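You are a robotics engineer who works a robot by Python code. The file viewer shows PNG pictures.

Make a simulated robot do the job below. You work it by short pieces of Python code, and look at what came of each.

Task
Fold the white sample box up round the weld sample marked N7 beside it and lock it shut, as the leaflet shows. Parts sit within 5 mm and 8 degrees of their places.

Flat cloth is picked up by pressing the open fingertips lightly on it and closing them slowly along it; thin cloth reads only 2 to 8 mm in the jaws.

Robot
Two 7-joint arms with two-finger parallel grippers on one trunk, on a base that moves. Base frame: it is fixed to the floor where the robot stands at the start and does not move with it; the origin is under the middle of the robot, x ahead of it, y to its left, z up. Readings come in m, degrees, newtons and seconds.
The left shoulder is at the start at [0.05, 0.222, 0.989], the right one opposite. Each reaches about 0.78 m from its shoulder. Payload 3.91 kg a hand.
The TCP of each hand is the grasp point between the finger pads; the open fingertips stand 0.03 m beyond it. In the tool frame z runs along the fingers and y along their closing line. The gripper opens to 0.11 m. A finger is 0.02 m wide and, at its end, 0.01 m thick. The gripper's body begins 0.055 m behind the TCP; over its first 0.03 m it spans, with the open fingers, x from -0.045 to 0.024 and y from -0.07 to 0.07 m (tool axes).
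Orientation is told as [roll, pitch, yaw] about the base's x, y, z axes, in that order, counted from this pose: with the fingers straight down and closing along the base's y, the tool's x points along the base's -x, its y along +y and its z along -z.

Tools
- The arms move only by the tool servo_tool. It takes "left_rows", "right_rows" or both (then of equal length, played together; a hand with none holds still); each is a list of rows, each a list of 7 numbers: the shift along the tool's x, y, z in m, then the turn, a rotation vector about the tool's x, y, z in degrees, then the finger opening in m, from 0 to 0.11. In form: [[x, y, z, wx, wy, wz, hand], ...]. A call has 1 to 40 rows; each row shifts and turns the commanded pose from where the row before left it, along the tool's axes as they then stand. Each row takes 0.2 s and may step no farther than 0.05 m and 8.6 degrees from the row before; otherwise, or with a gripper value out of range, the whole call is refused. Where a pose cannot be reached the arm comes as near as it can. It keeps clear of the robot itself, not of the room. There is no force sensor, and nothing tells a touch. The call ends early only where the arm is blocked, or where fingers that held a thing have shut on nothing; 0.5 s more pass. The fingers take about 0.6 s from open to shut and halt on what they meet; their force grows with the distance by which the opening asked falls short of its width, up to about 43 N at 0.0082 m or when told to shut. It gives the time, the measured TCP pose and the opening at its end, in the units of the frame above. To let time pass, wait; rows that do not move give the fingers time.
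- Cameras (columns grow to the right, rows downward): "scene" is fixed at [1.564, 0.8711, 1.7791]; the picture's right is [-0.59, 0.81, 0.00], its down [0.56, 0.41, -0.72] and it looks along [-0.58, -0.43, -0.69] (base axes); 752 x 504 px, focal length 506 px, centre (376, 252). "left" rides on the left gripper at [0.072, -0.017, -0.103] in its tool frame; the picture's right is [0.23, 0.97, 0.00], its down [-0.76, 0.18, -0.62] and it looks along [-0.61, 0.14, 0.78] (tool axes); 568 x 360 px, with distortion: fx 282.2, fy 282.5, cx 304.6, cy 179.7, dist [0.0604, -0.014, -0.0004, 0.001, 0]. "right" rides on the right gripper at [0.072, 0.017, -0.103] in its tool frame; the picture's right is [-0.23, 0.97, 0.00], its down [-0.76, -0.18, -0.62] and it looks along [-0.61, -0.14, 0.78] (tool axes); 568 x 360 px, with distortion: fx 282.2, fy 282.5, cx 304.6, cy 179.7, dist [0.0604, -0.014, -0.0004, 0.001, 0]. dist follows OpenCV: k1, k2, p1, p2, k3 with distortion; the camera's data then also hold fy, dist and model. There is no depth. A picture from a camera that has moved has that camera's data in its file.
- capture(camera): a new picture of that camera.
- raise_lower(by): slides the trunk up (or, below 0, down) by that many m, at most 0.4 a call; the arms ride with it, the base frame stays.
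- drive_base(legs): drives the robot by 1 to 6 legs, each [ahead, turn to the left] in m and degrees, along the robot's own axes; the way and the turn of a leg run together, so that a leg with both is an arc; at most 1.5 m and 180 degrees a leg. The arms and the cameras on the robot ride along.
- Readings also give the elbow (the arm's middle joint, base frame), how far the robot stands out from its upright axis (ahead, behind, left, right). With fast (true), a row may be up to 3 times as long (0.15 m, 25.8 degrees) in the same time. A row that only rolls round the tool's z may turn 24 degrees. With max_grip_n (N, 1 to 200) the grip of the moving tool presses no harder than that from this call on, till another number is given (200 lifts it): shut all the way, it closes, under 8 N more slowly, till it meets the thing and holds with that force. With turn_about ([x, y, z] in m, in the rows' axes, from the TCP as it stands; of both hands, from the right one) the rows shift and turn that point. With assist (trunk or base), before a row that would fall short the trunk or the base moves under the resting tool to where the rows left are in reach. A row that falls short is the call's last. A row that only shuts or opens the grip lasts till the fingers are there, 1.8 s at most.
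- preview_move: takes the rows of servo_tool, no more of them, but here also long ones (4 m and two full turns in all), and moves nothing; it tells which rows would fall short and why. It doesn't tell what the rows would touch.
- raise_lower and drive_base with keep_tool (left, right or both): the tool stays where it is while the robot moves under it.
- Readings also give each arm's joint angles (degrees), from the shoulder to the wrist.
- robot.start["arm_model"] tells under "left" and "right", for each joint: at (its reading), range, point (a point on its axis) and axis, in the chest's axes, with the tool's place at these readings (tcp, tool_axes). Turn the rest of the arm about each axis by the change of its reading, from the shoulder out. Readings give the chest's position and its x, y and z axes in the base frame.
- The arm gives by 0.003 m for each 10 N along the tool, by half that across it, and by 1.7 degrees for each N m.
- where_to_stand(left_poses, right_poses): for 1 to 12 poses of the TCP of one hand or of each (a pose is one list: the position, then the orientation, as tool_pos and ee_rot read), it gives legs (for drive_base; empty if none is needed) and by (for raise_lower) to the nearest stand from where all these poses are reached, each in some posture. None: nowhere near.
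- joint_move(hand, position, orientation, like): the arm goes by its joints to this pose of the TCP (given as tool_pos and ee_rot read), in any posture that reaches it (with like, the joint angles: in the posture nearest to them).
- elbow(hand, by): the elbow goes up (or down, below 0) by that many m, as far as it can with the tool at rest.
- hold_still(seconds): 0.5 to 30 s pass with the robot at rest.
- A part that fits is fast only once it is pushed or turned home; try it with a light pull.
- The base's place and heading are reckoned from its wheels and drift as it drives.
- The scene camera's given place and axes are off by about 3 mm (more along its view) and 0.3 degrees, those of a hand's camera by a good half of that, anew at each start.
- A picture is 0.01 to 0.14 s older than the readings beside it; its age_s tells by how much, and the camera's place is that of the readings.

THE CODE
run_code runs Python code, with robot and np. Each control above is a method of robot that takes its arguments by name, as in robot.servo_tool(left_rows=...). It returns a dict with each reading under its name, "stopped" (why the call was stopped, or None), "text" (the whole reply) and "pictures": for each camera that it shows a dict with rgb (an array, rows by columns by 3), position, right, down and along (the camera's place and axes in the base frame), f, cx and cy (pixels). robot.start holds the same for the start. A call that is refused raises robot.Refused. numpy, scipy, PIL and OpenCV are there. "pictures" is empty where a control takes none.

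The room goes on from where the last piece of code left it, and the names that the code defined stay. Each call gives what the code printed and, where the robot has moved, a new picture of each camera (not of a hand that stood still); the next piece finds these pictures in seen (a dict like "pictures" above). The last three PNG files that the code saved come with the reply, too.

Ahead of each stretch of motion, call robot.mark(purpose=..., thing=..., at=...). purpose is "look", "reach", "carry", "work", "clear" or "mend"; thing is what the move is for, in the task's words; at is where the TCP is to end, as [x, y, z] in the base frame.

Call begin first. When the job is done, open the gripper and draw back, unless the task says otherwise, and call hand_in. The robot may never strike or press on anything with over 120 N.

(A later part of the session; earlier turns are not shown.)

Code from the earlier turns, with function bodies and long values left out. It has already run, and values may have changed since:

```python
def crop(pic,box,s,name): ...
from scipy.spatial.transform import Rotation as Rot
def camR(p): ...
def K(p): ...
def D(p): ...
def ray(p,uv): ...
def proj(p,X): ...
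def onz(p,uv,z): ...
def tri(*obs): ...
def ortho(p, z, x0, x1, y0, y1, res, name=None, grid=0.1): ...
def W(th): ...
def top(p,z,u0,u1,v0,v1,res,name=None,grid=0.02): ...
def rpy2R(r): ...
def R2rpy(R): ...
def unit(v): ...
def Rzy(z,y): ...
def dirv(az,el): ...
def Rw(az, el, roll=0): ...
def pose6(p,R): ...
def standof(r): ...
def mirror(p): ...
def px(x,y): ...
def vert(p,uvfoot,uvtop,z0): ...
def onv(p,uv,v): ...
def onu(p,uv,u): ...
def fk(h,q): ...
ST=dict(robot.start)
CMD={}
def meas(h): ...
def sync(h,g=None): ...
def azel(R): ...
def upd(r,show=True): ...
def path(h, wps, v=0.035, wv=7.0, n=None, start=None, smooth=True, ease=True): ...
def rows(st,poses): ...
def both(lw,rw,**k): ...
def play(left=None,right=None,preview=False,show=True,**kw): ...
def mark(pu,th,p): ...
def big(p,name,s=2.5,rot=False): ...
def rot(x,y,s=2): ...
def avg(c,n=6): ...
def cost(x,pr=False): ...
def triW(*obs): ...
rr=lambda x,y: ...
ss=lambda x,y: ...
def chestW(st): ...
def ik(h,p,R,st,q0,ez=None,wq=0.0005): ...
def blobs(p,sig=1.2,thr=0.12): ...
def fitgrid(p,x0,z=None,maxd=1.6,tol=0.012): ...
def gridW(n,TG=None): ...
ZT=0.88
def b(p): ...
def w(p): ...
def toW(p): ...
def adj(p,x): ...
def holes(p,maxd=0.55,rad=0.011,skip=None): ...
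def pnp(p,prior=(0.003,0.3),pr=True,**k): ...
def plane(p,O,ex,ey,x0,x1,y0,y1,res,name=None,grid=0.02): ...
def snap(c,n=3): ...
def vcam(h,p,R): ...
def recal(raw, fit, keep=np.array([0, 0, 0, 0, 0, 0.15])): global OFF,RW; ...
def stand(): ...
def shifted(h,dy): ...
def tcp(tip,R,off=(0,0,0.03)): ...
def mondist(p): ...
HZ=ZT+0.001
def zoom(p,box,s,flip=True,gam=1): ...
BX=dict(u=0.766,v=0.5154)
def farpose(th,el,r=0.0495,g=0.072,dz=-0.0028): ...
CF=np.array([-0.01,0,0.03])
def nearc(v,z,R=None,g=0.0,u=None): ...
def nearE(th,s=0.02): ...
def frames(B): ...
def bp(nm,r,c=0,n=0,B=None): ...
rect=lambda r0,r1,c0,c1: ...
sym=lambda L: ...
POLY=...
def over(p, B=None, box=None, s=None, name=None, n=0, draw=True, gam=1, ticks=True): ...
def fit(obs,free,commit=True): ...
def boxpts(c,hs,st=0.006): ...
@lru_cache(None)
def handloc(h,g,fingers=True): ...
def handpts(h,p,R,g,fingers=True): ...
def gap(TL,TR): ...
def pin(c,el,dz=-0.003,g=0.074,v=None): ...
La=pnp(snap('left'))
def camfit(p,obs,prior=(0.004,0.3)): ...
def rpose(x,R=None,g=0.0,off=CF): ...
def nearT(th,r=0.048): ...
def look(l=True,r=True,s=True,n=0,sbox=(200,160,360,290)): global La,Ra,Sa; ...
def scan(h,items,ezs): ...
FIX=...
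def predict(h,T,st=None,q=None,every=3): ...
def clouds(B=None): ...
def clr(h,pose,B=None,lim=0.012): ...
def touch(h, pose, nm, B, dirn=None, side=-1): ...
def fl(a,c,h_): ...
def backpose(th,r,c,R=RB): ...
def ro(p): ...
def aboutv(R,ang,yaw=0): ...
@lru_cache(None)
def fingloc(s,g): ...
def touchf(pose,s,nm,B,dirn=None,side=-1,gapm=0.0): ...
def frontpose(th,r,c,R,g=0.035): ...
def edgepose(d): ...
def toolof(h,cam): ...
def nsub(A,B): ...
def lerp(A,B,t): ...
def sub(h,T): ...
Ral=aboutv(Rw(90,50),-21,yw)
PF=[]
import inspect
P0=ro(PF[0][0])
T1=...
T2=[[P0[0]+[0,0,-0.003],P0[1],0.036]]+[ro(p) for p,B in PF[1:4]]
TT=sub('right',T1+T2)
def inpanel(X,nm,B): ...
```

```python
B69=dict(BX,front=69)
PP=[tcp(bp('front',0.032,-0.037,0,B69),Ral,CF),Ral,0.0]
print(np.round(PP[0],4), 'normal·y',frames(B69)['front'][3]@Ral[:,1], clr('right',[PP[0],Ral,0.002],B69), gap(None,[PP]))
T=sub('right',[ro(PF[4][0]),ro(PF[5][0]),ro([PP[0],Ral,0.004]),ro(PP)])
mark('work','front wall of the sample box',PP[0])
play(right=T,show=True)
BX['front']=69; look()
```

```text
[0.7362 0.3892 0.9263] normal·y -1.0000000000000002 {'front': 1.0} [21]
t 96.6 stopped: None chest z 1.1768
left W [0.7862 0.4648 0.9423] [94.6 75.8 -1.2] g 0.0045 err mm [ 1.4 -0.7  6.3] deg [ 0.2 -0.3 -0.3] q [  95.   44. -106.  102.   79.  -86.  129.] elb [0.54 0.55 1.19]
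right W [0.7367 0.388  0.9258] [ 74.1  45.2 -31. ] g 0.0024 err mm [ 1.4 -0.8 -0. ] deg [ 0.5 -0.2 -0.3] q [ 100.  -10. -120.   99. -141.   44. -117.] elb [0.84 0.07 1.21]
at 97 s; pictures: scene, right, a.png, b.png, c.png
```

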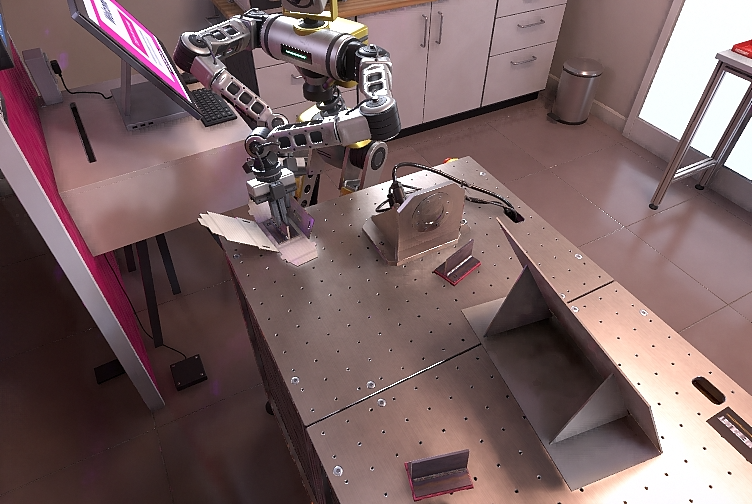

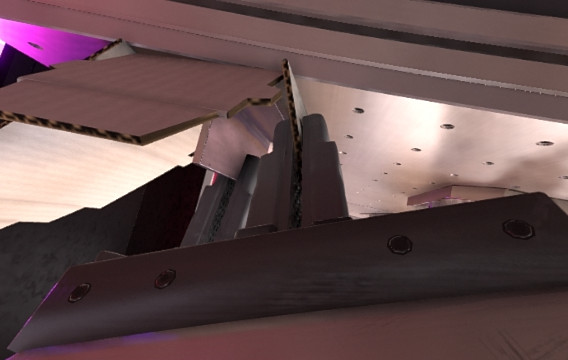

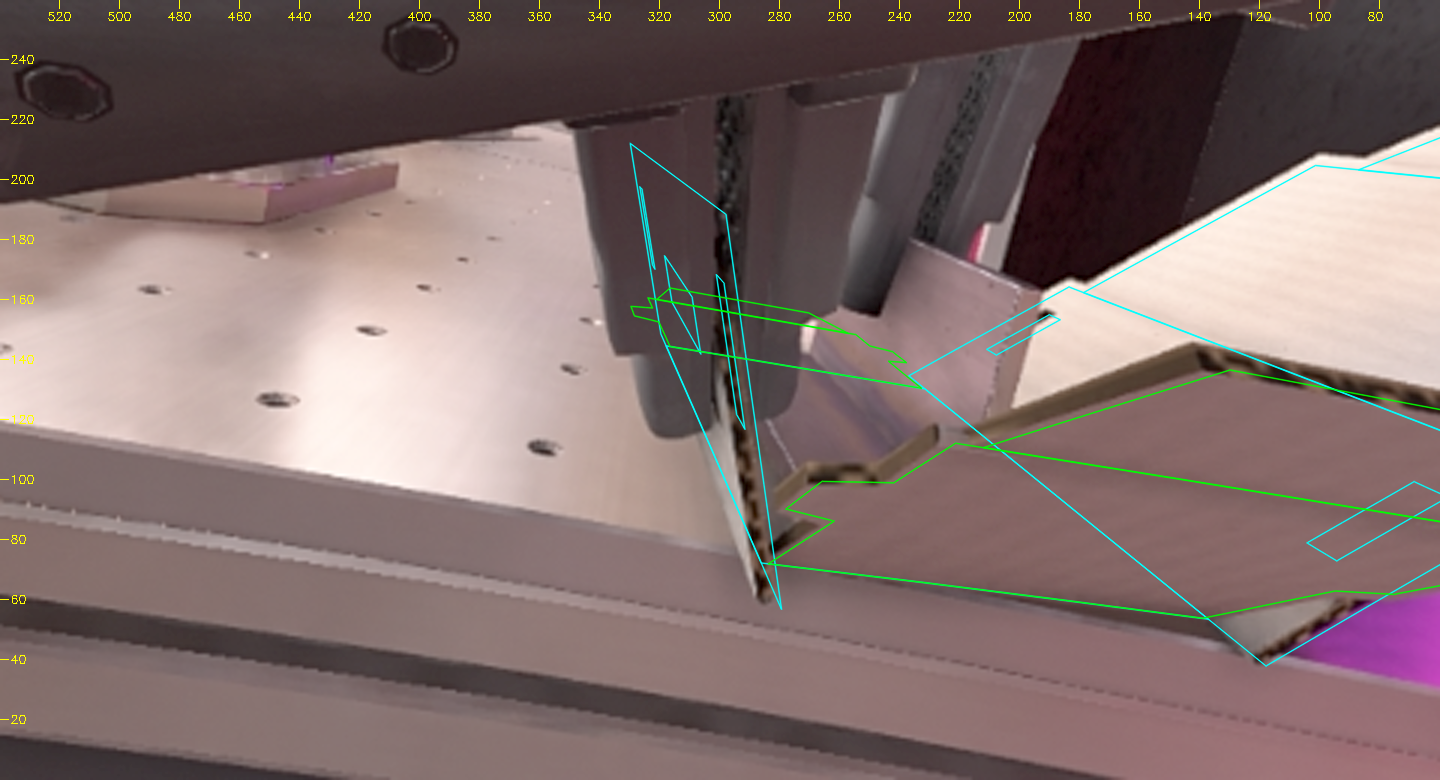

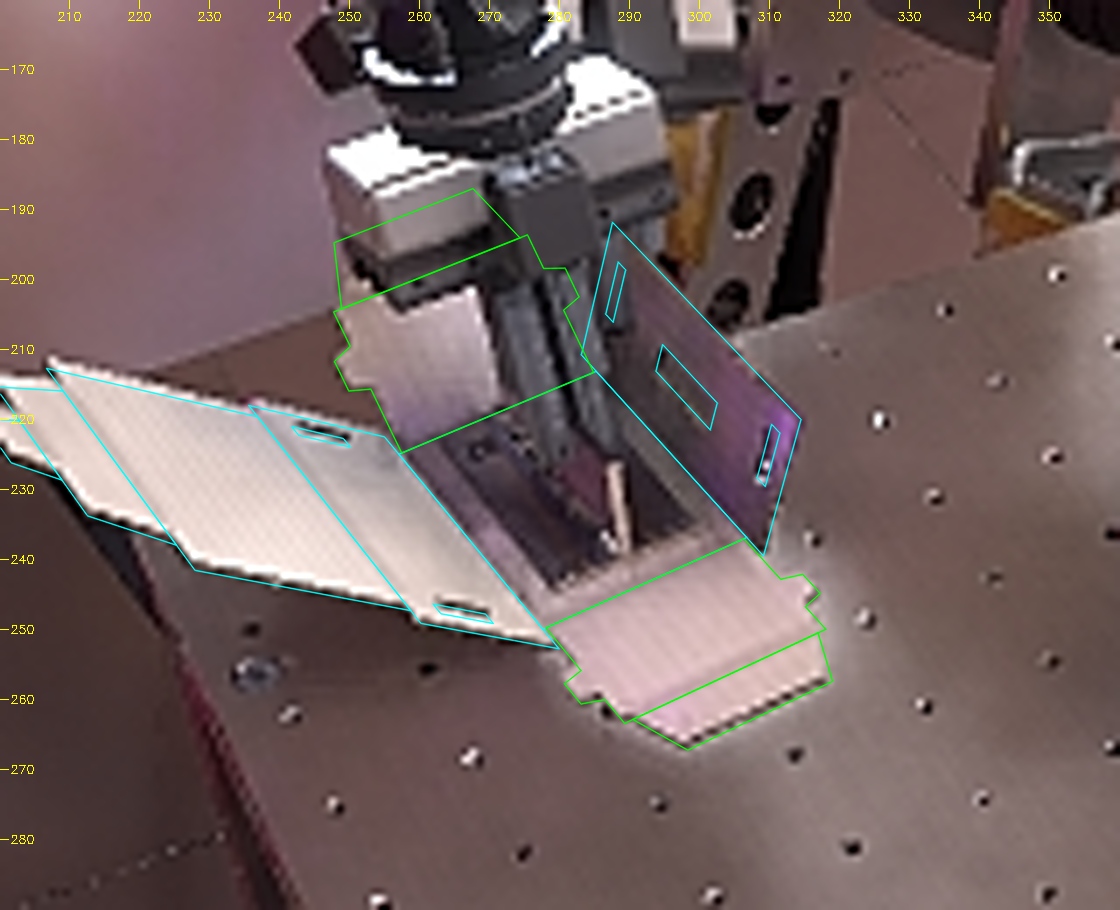

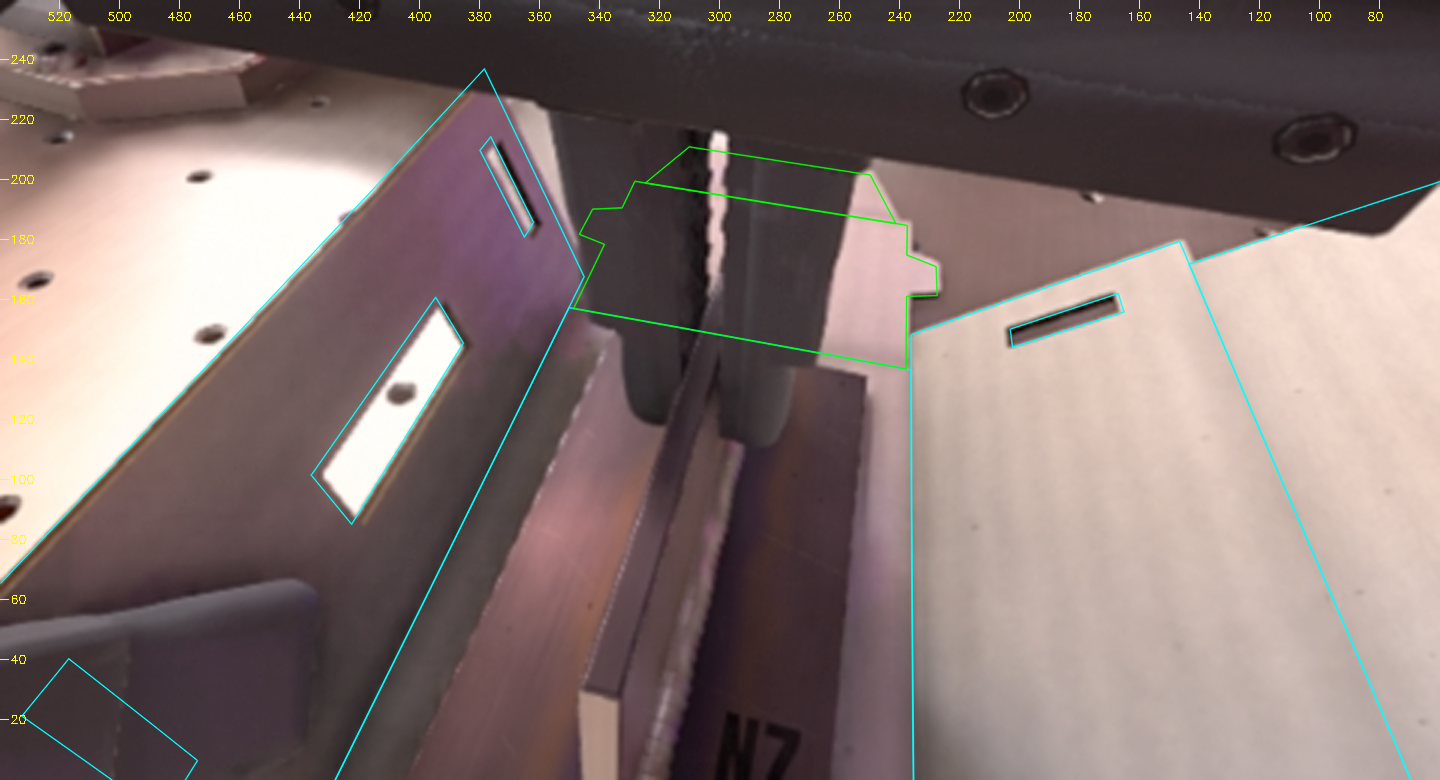

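```python
def movedB(B,Rm,piv,d=(0,0,0)):
    Rb=Rot.from_euler('xyz',[B['tu'],B['tv'],B['yaw']],degrees=True).as_matrix(); O=np.array([B['u'],B['v'],HZ+B['z']])
    O=Rm@(O-piv)+piv+np.array(d); e=Rot.from_matrix(Rm@Rb).as_euler('xyz',degrees=True)
    return dict(B,u=O[0],v=O[1],z=O[2]-HZ,tu=e[0],tv=e[1],yaw=e[2])
def movedP(P,Rm,piv,d=(0,0,0)): return [Rm@(P[0]-piv)+piv+np.array(d),Rm@P[1],P[2]]
def rax(ax,deg): return Rot.from_rotvec(unit(np.array(ax,float))*np.radians(deg)).as_matrix()
def RH(phi,el=82,B=None):
    B=B or BX; U=frames(dict(B,tu=0,tv=0))['floor'][1]; return rax(U,phi-90)@Rw(B['yaw'],el)
PIV=np.array([0.78,0.399,ZT]); RT=rax((1,0,0),6.5)
PR0=list(CMD['right']); PRT=movedP(PR0,RT,PIV); BT=movedB(BX,RT,PIV); print({k:round(v,4) for k,v in BT.items()}, np.round(bp('fd',0.0245,-0.016,0,BT),4))
def hook(B,phi,d,g,gapm=0.0,a=-0.018):
    R=RH(phi); E=bp('fd',0.0245,a-0.002,-0.001,B)
    return [E-R@np.array([0,g/2-gapm,0.03-d]),R,g]
H0=hook(BT,60,0.012,0.02,gapm=0.003); H0b=[H0[0]+[-0.002,0.014,0.001],H0[1],0.02]
print(np.round(H0[0],4),clr('left',H0,BT),clr('left',H0b,BX))
pl=CMD['left'][0]
TL=path('left',[(pl+[0,0,0.007],None,0.016)],ease=False)
TL+=path('left',[(pl+[-0.003,0.025,0.025],None,0.02),((0.785,0.56,0.965),rax((1,0,0),-12)@Rw(55,80),0.02),(H0b[0]+[0,0,0.02],RH(63)),H0b],start=TL[-1],wv=8)
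n=len(TL); TR=[PR0]*(n-4)+[movedP(PR0,rax((1,0,0),x),PIV) for x in (1.2,3.4,5.5,6.5)]
print(n,gap(TL,TR)); print([clr('left',p,BX) for p in TL]); predict('left',TL); predict('right',TR[-4:])
```

```text
{'u': np.float64(0.7872), 'v': np.float64(0.46), 'yaw': np.float64(7.5217), 'near': 42.4327, 'nd': 0, 'far': 0, 'fd': 0, 'front': 69, 'back': 39.5154, 'lid': 0, 'flap': 0, 'tong': 0, 'z': np.float64(0.007), 'tu': np.float64(6.4438), 'tv': np.float64(-0.8545)} [0.7525 0.5987 0.9038]
[0.7457 0.6008 0.9216] {'far': 2.0, 'fd': 1.0, 'table': 5.0} {'table': 6.0}
16 [ 23  28  34  45  63  79  94 110 122 137 150 156 162 167 168 168]
[{'sample': 4.0}, {'sample': 5.0}, {'sample': 7.0}, {'sample': 7.0}, {}, {}, {}, {}, {}, {}, {}, {}, {}, {}, {}, {'table': 6.0}]
l 0 [0.785 0.466 0.943] [  95.   44. -106.  102.   80.  -86.  130.] 0.0 elb [0.54 0.55 1.19] clear 0.147
l 3 [0.782 0.516 0.963] [  97.   52. -104.   99.   83.  -83.  107.] 0.0 elb [0.5  0.57 1.19] clear 0.145
l 6 [0.785 0.549 0.965] [  95.   57. -101.   91.   91.  -78.   73.] 0.0 elb [0.48 0.57 1.19] clear 0.134
l 9 [0.778 0.579 0.964] [ 91.  60. -97.  83. 101. -76.  39.] 0.0 elb [0.46 0.57 1.18] clear 0.116
l 12 [0.751 0.608 0.954] [ 86.  64. -93.  75. 112. -77.   4.] 0.0 elb [0.44 0.58 1.16] clear 0.094
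l 15 [0.744 0.615 0.923] [ 79.  61. -90.  63. 121. -80. -20.] 0.0 elb [0.45 0.57 1.14] clear 0.068
r 0 [0.735 0.388 0.926] [  99.   -9. -120.  100. -143.   44. -116.] 0.0 elb [0.84 0.06 1.21] clear 0.171
r 3 [0.735 0.384 0.924] [  95.   -6. -120.  103. -155.   47. -111.] 0.0 elb [0.85 0.05 1.19] clear 0.147
at 97 s; pictures: none, as the robot has not moved
```

```python
print(np.round(FIX,3))
qL=np.array([79,61,-90,63,121,-80,-20.])
for phi,el in ((60,82),(65,82),(65,87),(68,86)):
    R=RH(phi,el); E=bp('fd',0.0245,-0.02,-0.001,BT); P=[E-R@np.array([0,0.007,0.018])+[0,0.012,0],R,0.02]
    print(phi,el,end=' '); predict('left',[P],q=qL)
```

```text
[[0.47  0.52  1.035]
 [0.42  0.525 1.02 ]
 [0.53  0.62  1.06 ]
 [0.55  0.715 1.085]
 [0.586 0.715 1.05 ]
 [0.56  0.62  0.99 ]
 [0.5   0.54  1.   ]]
60 82 l 0 [0.746 0.613 0.922] [ 78.  61. -90.  63. 121. -80. -20.] 0.0 elb [0.46 0.57 1.14] clear 0.068
65 82 l 0 [0.746 0.611 0.922] [ 80.  62. -91.  68. 116. -77. -16.] 0.0 elb [0.45 0.58 1.15] clear 0.072
65 87 l 0 [0.747 0.611 0.922] [ 81.  59. -93.  63. 116. -82. -16.] 0.0 elb [0.47 0.57 1.15] clear 0.076
68 86 l 0 [0.747 0.61  0.922] [ 82.  60. -93.  68. 113. -80. -14.] 0.0 elb [0.46 0.57 1.15] clear 0.079
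at 97 s; pictures: none, as the robot has not moved
```

```python
RH.__defaults__=(84,None)
H0=hook(BT,62,0.012,0.02,gapm=0.003); H0b=[H0[0]+[-0.002,0.014,0.001],H0[1],0.02]
TL=path('left',[(pl+[0.001,0,0.007],None,0.0)],ease=False)+[[pl+[0.001,0,0.007],CMD['left'][1],0.018]]
TL+=path('left',[(pl+[-0.003,0.022,0.028],None,0.02),((0.785,0.56,0.968),rax((1,0,0),-10)@Rw(58,82),0.02),(H0b[0]+[0,0,0.022],RH(64))],start=TL[-1],wv=8)
print(len(TL),gap(TL,None),[clr('left',p,BX) for p in TL])
mark('reach','far end wall of the sample box',H0b[0])
play(left=TL,show=True); look()
```

```text
16 [ 24  24  28  35  49  68  87 104 119 130 144 151 155 159 163 165] [{'sample': 1.0}, {'sample': 6.0}, {'sample': 6.0}, {'sample': 8.0}, {'sample': 7.0}, {}, {}, {}, {}, {}, {}, {}, {}, {}, {}, {}]
t 100.7 stopped: None chest z 1.1758
left W [0.7462 0.6149 0.9468] [-68.5  63.4 -77.4] g 0.0206 err mm [1.8 0.6 2. ] deg [ 0.2 -0.2  0. ] q [ 85.  62. -94.  66. 118. -82. -16.] elb [0.45 0.57 1.16]
right W [0.7368 0.388  0.9258] [ 74.1  45.1 -30.9] g 0.0024 err mm [ 1.5 -0.7 -0. ] deg [ 0.5 -0.2 -0.3] q [ 100.  -10. -120.   99. -141.   44. -117.] elb [0.84 0.07 1.21]
at 101 s; pictures: scene, left, a.png, b.png, c.png
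```

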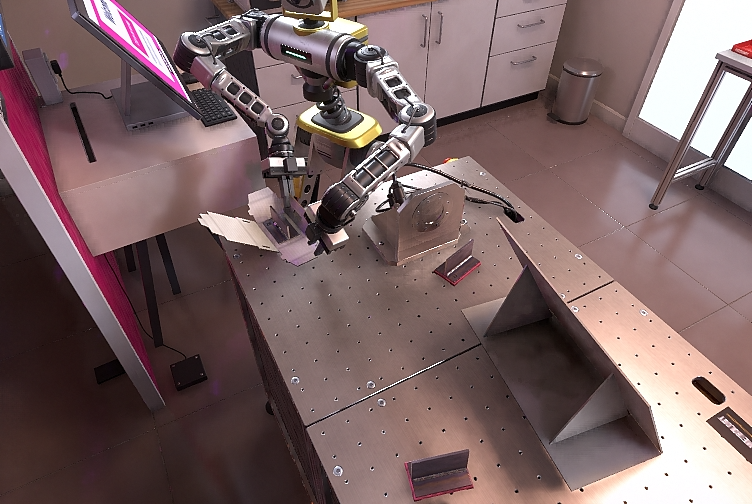

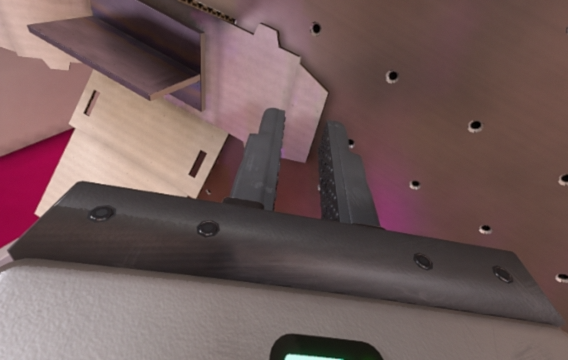

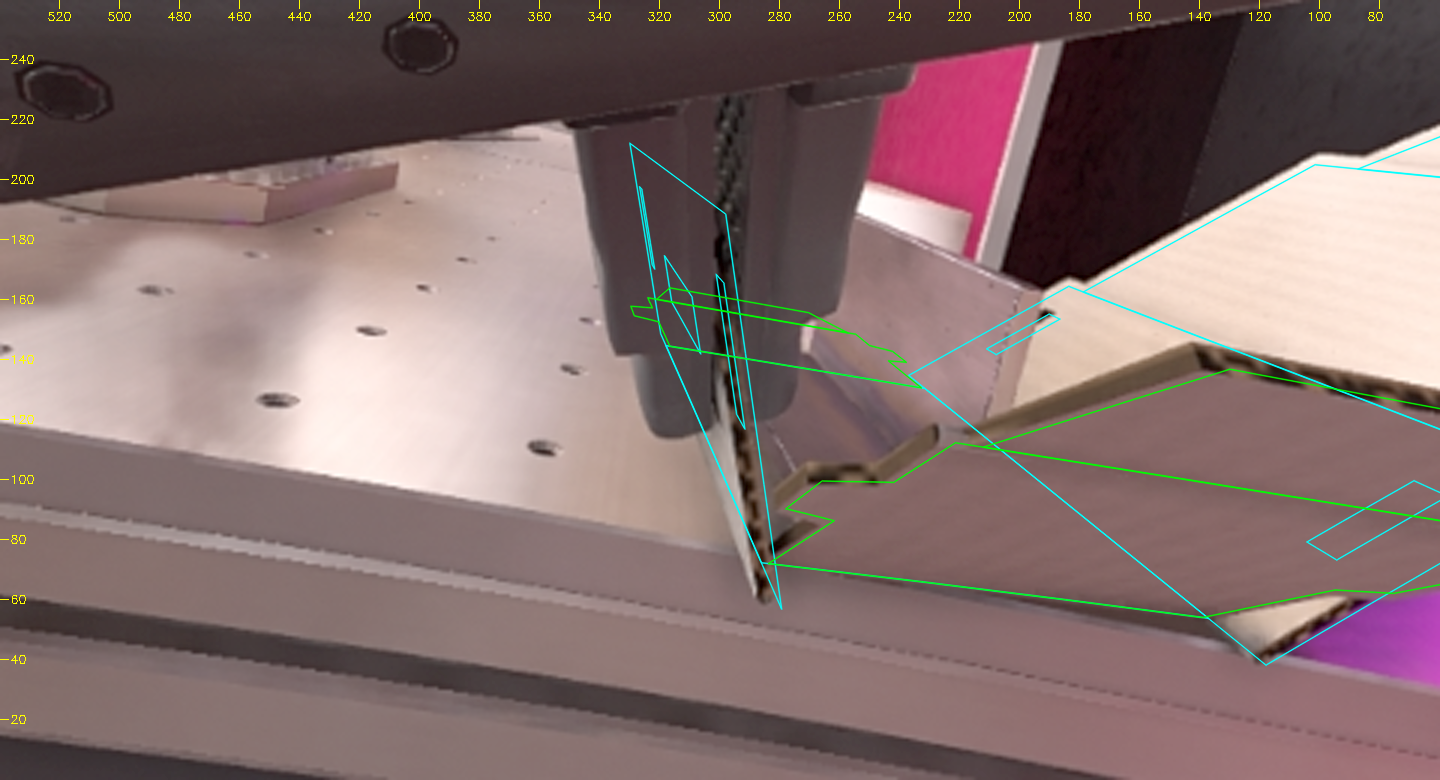

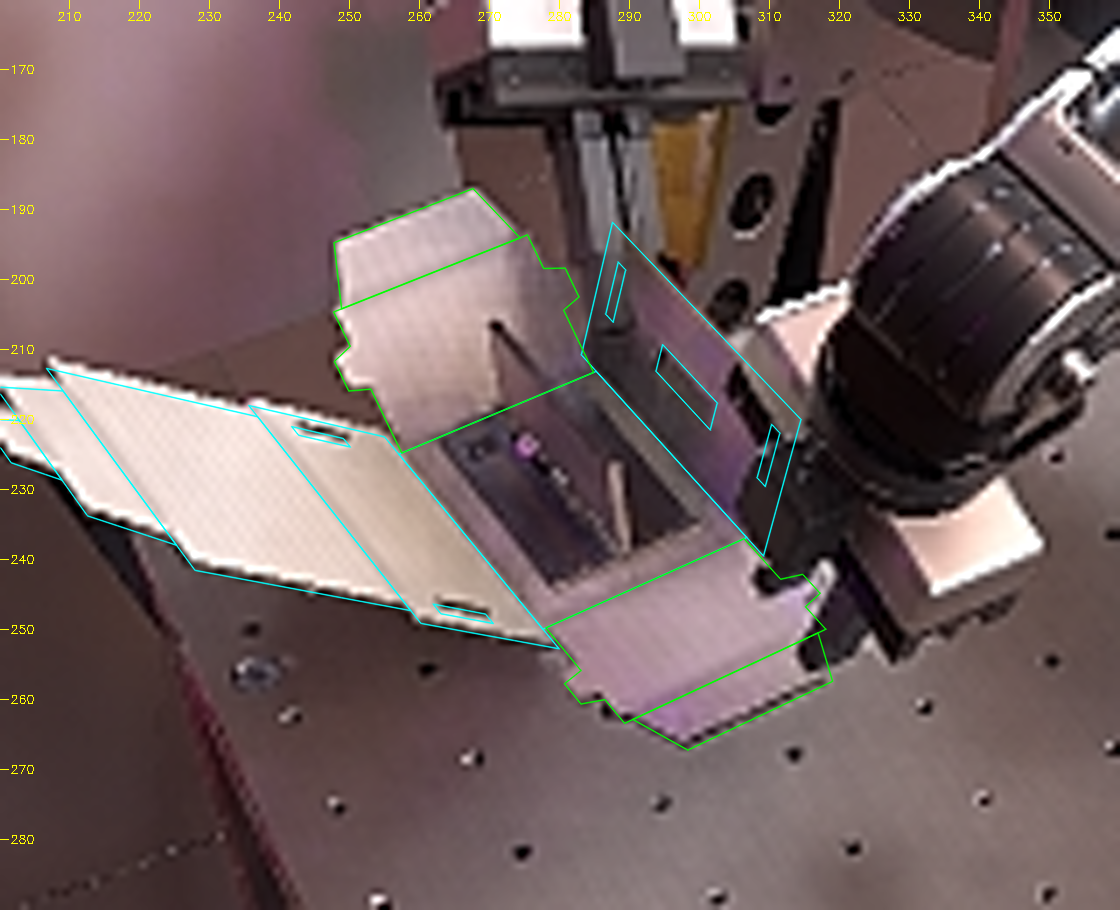

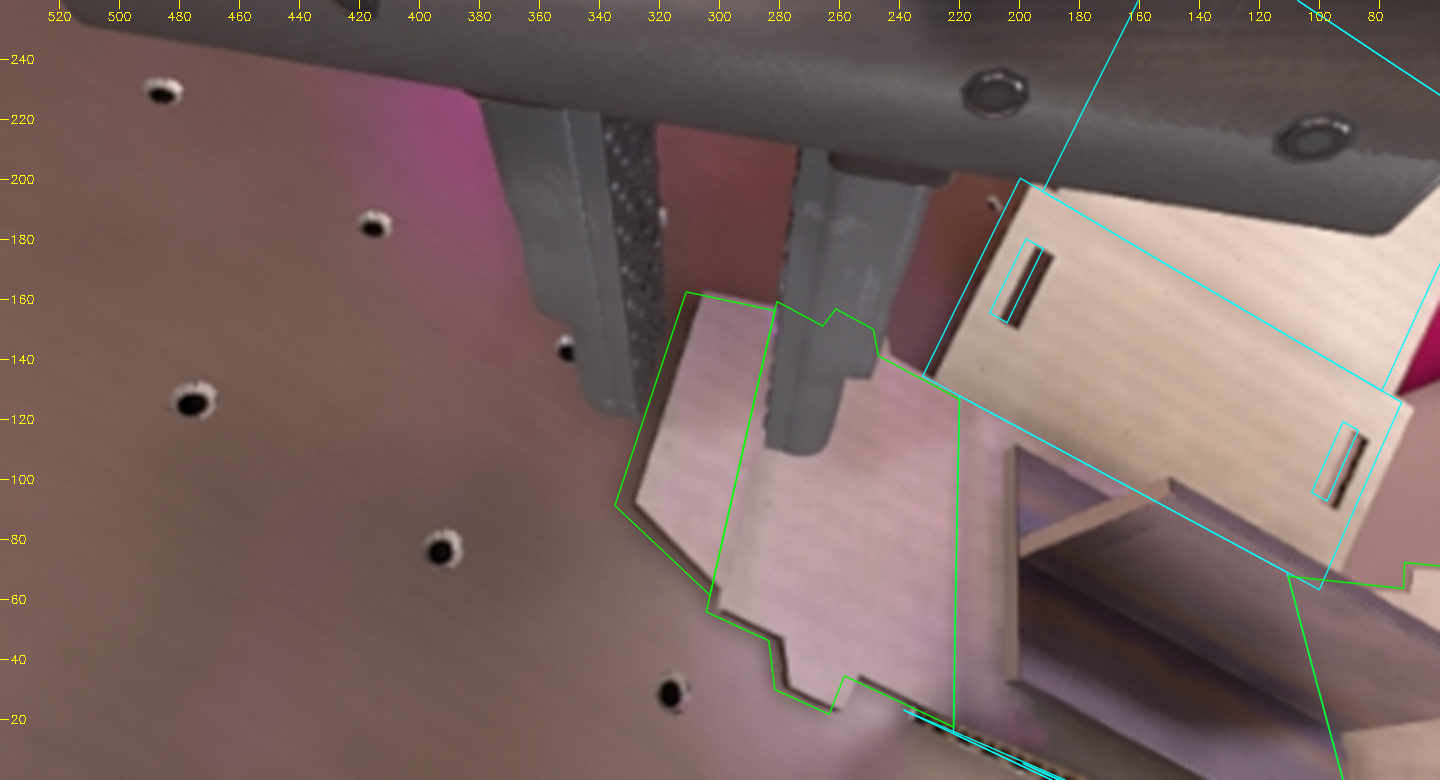

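```python
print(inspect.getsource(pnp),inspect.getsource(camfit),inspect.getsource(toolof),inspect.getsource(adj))
q=pnp(La); t=toolof('left',q); print(np.round((t[0]-CMD['left'][0])*1e3,1), np.round(np.degrees(Rot.from_matrix(t[1]@CMD['left'][1].T).as_rotvec()),1))
```

```text
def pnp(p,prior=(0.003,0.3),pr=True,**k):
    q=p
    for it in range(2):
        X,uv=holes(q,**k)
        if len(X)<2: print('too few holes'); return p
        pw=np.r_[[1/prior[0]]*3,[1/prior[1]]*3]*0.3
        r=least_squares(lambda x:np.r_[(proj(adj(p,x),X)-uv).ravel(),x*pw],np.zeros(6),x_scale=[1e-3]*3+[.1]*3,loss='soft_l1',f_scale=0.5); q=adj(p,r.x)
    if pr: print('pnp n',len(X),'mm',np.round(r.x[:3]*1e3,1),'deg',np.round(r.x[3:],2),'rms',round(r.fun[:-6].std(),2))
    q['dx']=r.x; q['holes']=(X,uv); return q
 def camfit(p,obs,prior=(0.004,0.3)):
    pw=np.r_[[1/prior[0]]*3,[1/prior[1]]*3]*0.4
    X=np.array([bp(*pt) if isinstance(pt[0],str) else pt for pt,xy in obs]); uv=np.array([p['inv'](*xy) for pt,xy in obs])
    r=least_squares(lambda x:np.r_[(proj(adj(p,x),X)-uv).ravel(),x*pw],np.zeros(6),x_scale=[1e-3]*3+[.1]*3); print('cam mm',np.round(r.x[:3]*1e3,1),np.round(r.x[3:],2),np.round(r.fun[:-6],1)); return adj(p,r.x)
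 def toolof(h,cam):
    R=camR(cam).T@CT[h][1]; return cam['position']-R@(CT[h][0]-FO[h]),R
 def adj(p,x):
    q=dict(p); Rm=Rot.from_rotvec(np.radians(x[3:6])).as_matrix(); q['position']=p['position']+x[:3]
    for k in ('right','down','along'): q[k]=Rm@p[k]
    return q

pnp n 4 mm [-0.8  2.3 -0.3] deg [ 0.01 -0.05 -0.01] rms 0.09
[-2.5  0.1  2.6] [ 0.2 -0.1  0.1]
at 101 s; pictures: none, as the robot has not moved
```

```python
LOFF=np.array([-0.002,0.0,0.002])
def lo(P): return [P[0]-LOFF,P[1],P[2]]
H0b=[H0[0]+[-0.002,0.022,0.0],H0[1],0.012]
print(clr('left',H0b,BT))
TL=path('left',[lo(H0b)],n=4); TR=[movedP(PR0,rax((1,0,0),x),PIV) for x in (1.2,3.4,5.5,6.5)]
print([clr('left',p,movedB(BX,rax((1,0,0),x),PIV)) for p,x in zip(TL,(1.2,3.4,5.5,6.5))])
for g in (0.02,0.03,0.04,0.0):
    for d in (0.012,0.016): print(g,d,clr('left',hook(BT,62,d,g,gapm=0.002),BT))
```

```text
{'fd': 0.0, 'table': 7.0}
[{}, {}, {'fd': 2.0, 'table': 9.0}, {'fd': 1.0, 'table': 5.0}]
0.02 0.012 {'far': 2.0, 'fd': 1.0, 'table': 6.0}
0.02 0.016 {'far': 1.0, 'fd': 1.0, 'table': 2.0}
0.03 0.012 {'far': 4.0, 'fd': 3.0, 'table': 6.0}
0.03 0.016 {'far': 1.0, 'fd': 3.0, 'table': 2.0}
0.04 0.012 {'far': 10.0, 'fd': 3.0, 'table': 6.0}
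0.04 0.016 {'far': 7.0, 'fd': 3.0, 'table': 2.0}
0.0 0.012 {'fd': 1.0, 'table': 6.0}
0.0 0.016 {'fd': 1.0, 'table': 2.0}
at 101 s; pictures: none, as the robot has not moved
```

```python
H0=hook(BT,62,0.014,0.042,gapm=0.002); H0b=[H0[0]+[-0.0015,0.011,0.001],H0[1],0.042]
TL=path('left',[lo(H0b)],n=5); an=(1.0,3.0,5.0,6.2,6.5); TR=[movedP(PR0,rax((1,0,0),x),PIV) for x in an]
for p,gg in zip(TL,(0.034,0.042,0.042,0.042,0.042)): p[2]=gg
print([clr('left',[p[0]+LOFF,p[1],p[2]],movedB(BX,rax((1,0,0),x),PIV)) for p,x in zip(TL,an)])
mark('work','far end wall of the sample box',H0b[0])
play(left=TL,right=TR,show=True); B0=dict(BX); BX.update(BT); look()
```

```text
[{}, {}, {'fd': 11.0}, {'table': 7.0}, {'far': 9.0, 'fd': 11.0, 'table': 5.0}]
t 101.9 stopped: None chest z 1.1758
left W [0.7485 0.5992 0.9261] [-69.8  61.6 -78.8] g 0.0418 err mm [-0.1 -0.7  1.4] deg [ 0.2  0.  -0.1] q [ 82.  61. -94.  67. 120. -79. -16.] elb [0.46 0.58 1.15]
right W [0.735  0.3831 0.9255] [ 75.8  39.6 -29. ] g 0.0024 err mm [-0.2 -0.5  1.1] deg [-0.3 -0.3  0.1] q [  95.   -6. -120.  102. -154.   47. -111.] elb [0.85 0.05 1.2 ]
at 102 s; pictures: scene, right, left, a.png, b.png, c.png
```

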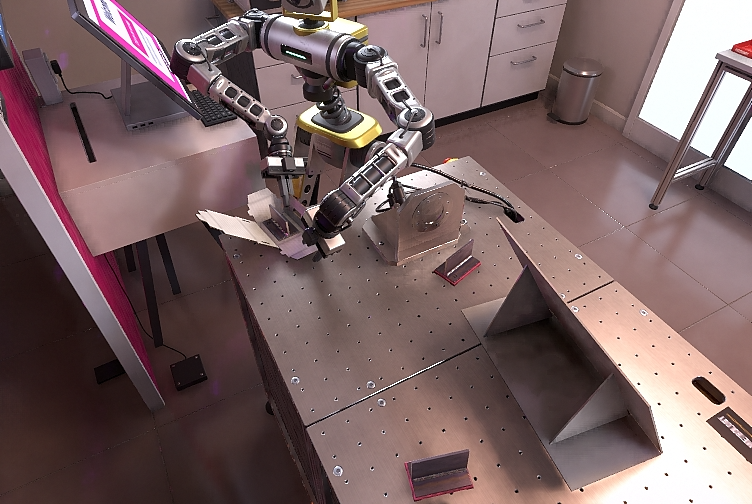

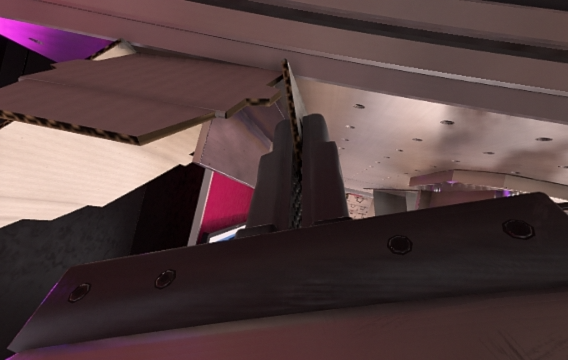

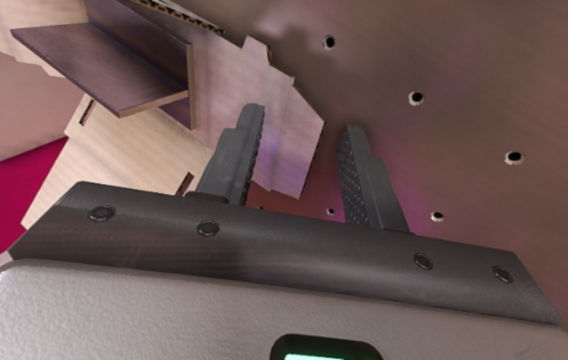

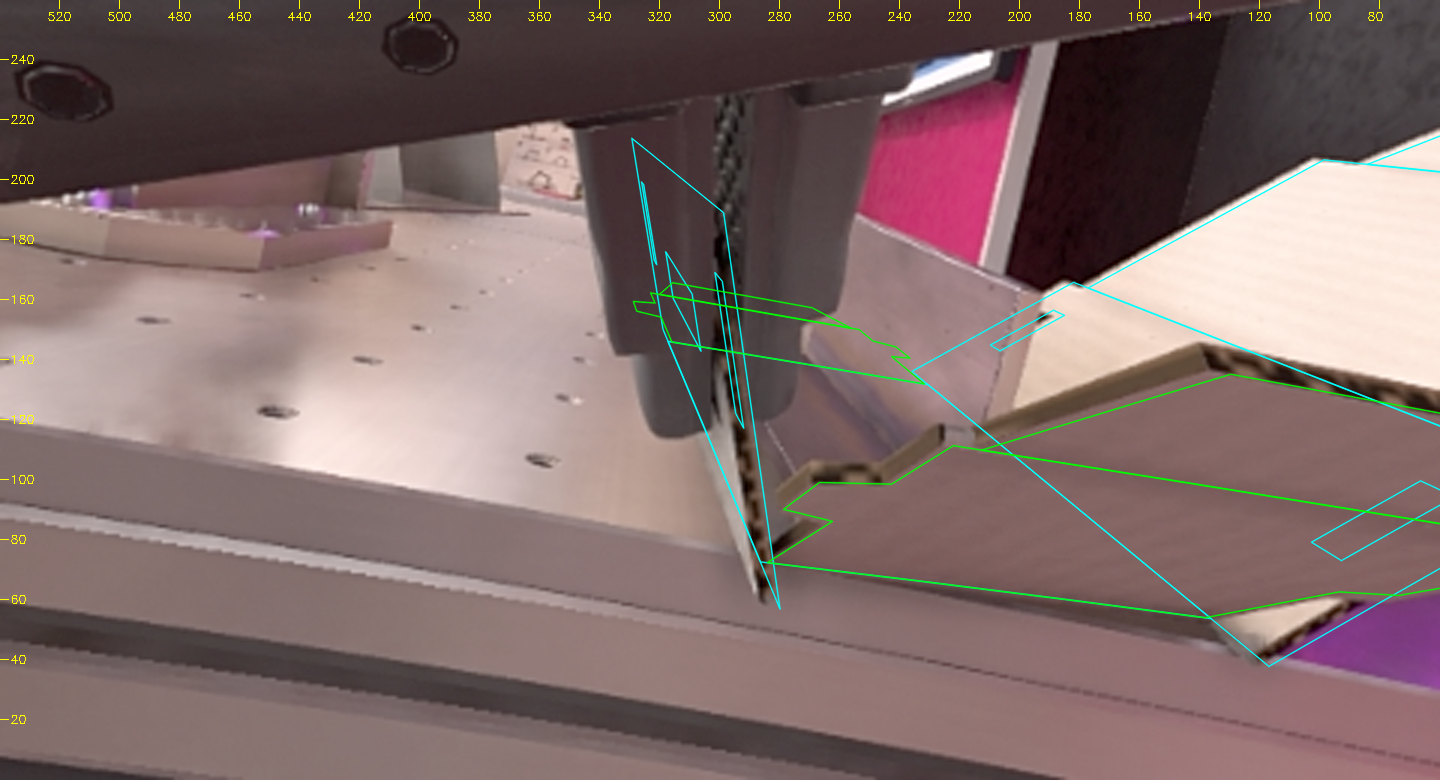

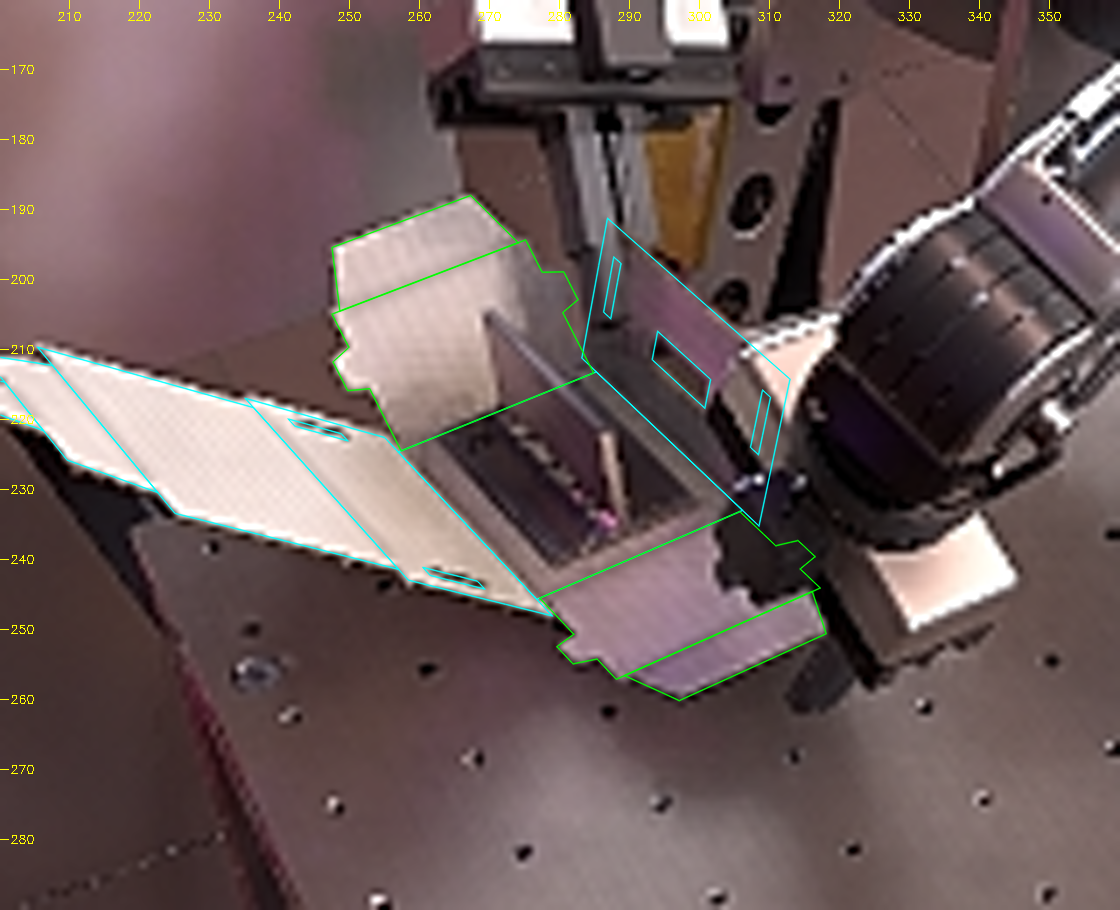

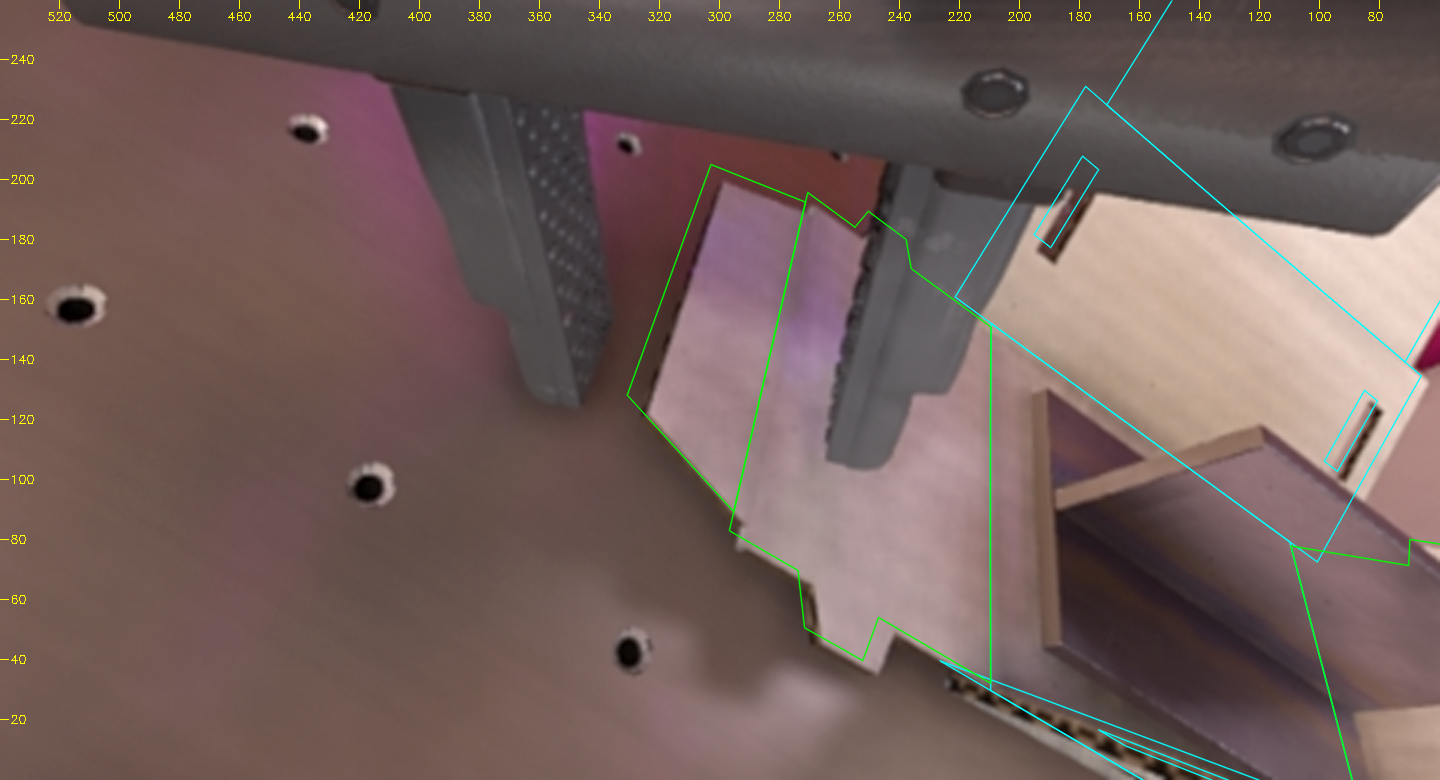

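```python
print(POLY['fd'],POLY['far'])
cf=max(c for r,c in POLY['fd'][0] if r>0.02)
q=pnp(La); t=toolof('left',q); print(np.round((t[0]-CMD['left'][0])*1e3,1))
q['inv']=La['inv']
q2=camfit(q,[(('fd',0.0245,-cf,0.001),(648,415)),(('fd',0.0245,cf,0.001),(724,182)),(('far',0.027,-0.0493,0.001),(877,673)),(('back',0.0622,-0.0714,0.001),(1427,382))])
t=toolof('left',q2); print(np.round((t[0]-CMD['left'][0])*1e3,1))
```

```text
[[(0, 0.038), (0.0245, 0.0295), (0.0245, -0.0295), (0, -0.038)]] [[(0, 0.0413), (0.027, 0.0413), (0.0295, 0.0493), (0.042, 0.0493), (0.045, 0.0413), (0.0595, 0.0413), (0.0595, -0.0413), (0.045, -0.0413), (0.042, -0.0493), (0.0295, -0.0493), (0.027, -0.0413), (0, -0.0413)]]
pnp n 4 mm [-1.3  3.  -0.9] deg [-0.08 -0.45  0.28] rms 0.32
[-2.1  0.7  3. ]
cam mm [0.9 1.3 9. ] [ 0.41  1.5  -0.27] [ 1.2  0.7  0.1 -0.5 -1.5  0.1  0.4 -0.6]
[-3.8  2.2  9.6]
at 102 s; pictures: none, as the robot has not moved
```

```python
q2=camfit(q,[(('fd',0.0245,-cf,0.001),(648,415)),(('fd',0.0245,cf,0.001),(724,182)),(('far',0.0295,-0.0493,0.001),(877,673)),(('far',0.042,-0.0493,0.001),(818,642)),(('back',0.0622,-0.0714,0.001),(1427,382))],prior=(0.002,0.1))
t=toolof('left',q2); print(np.round((t[0]-CMD['left'][0])*1e3,1))
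over(q,name='c.png',n=0.001)
arc=[ # far, fd, tilt, phi, depth, g
(0,0,6.5,62,0.016,0.042),(6,1.5,6.5,62,0.019,0.042),(17,4,5,62,0.024,0.042),(30,8,2.5,62,0.030,0.038),(43,11,0.6,62,0.036,0.032),(52,13,0,62,0.042,0.026)]
AL=[];AR=[];AB=[]
for fa,fd,ti,phi,d,g in arc:
    Rm=rax((1,0,0),ti); B=movedB(dict(B0,far=fa,fd=fd),Rm,PIV); P=hook(B,phi,d,g); AL.append(P); AR.append(movedP(PR0,Rm,PIV)); AB.append(B)
    print(fa,np.round(P[0],4),clr('left',P,B),np.round(P[0]+P[1]@[0,g/2,0.03],4))
```

```text
cam mm [0.3 1.  3.6] [ 0.27  0.24 -0.27] [ 0.9  1.   0.2  0.3 -0.4 -0.3 -1.   0.1  0.7 -1.7]
[-2.3  1.6  6.2]
0 [0.7487 0.5862 0.9249] {'far': 9.0, 'fd': 1.0, 'table': 3.0} [0.7512 0.5911 0.8887]
6 [0.7492 0.5834 0.9315] {'fd': 1.0, 'table': 10.0} [0.7517 0.5883 0.8953]
17 [0.7505 0.5771 0.9384] {'fd': 1.0} [0.753  0.582  0.9022]
30 [0.7524 0.5684 0.9421] {'far': 10.0, 'fd': 1.0} [0.7551 0.5716 0.9069]
43 [0.7547 0.5572 0.9449] {'far': 4.0, 'fd': 1.0} [0.7578 0.5577 0.911 ]
52 [0.7568 0.5471 0.9452] {'far': 1.0, 'fd': 0.0, 'sample': 7.0} [0.7602 0.545  0.9128]
at 102 s; pictures: c.png
```

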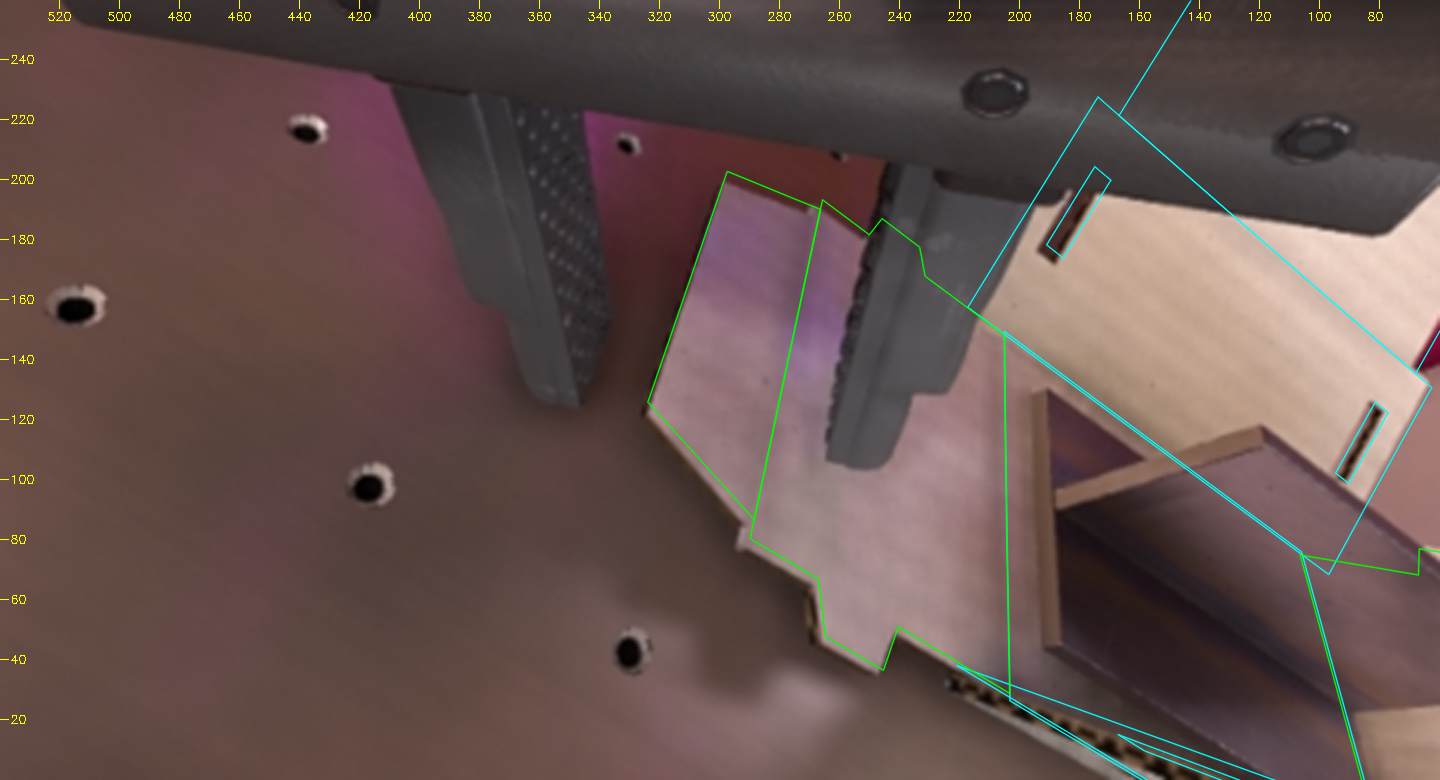

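```python
LOFF=np.array([-0.002,0.001,0.0035])
arc=[(0,0,6.5,62,0.016,0.042),(3,1,6.5,62,0.016,0.042),(10,2.5,6.5,62,0.0165,0.042),(20,5,6,62,0.017,0.042),(32,8,4,62,0.020,0.038),(42,11,1.5,62,0.026,0.032),(48,12,0,63,0.031,0.028)]
AL=[];AR=[];AB=[]
for fa,fd,ti,phi,d,g in arc:
    Rm=rax((1,0,0),ti); B=movedB(dict(B0,far=fa,fd=fd),Rm,PIV); P=hook(B,phi,d,g); AL.append(P); AR.append(movedP(PR0,Rm,PIV)); AB.append(B)
    print(fa,np.round(P[0],4),clr('left',P,B))
mark('work','far end wall of the sample box',AL[-1][0])
play(left=[lo(p) for p in AL],right=AR,show=True); BX.update(AB[-1]); look()
```

```text
0 [0.7487 0.5862 0.9249] {'far': 9.0, 'fd': 1.0, 'table': 3.0}
3 [0.7487 0.5856 0.9296] {'fd': 1.0, 'table': 8.0}
10 [0.7489 0.583  0.9398] {'fd': 1.0}
20 [0.7495 0.5774 0.9523] {'fd': 1.0}
32 [0.7509 0.5697 0.9581] {'far': 9.0, 'fd': 1.0}
42 [0.7529 0.5618 0.9554] {'far': 4.0, 'fd': 1.0}
48 [0.7544 0.556  0.9514] {'far': 2.0, 'fd': 1.0}
t 103.7 stopped: None chest z 1.1758
left W [0.7567 0.5553 0.9482] [-69.8  62.7 -78.6] g 0.0279 err mm [0.3 0.2 0.3] deg [ 0.3  0.2 -0.2] q [ 84.  63. -92.  80. 116. -77.  -5.] elb [0.45 0.58 1.16]
right W [0.7366 0.3865 0.9258] [ 73.9  45.  -31. ] g 0.0024 err mm [ 1.3 -2.2 -0. ] deg [ 0.6 -0.3 -0.4] q [ 100.  -10. -120.   99. -142.   44. -117.] elb [0.85 0.06 1.21]
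at 104 s; pictures: scene, right, left, a.png, b.png, c.png
```

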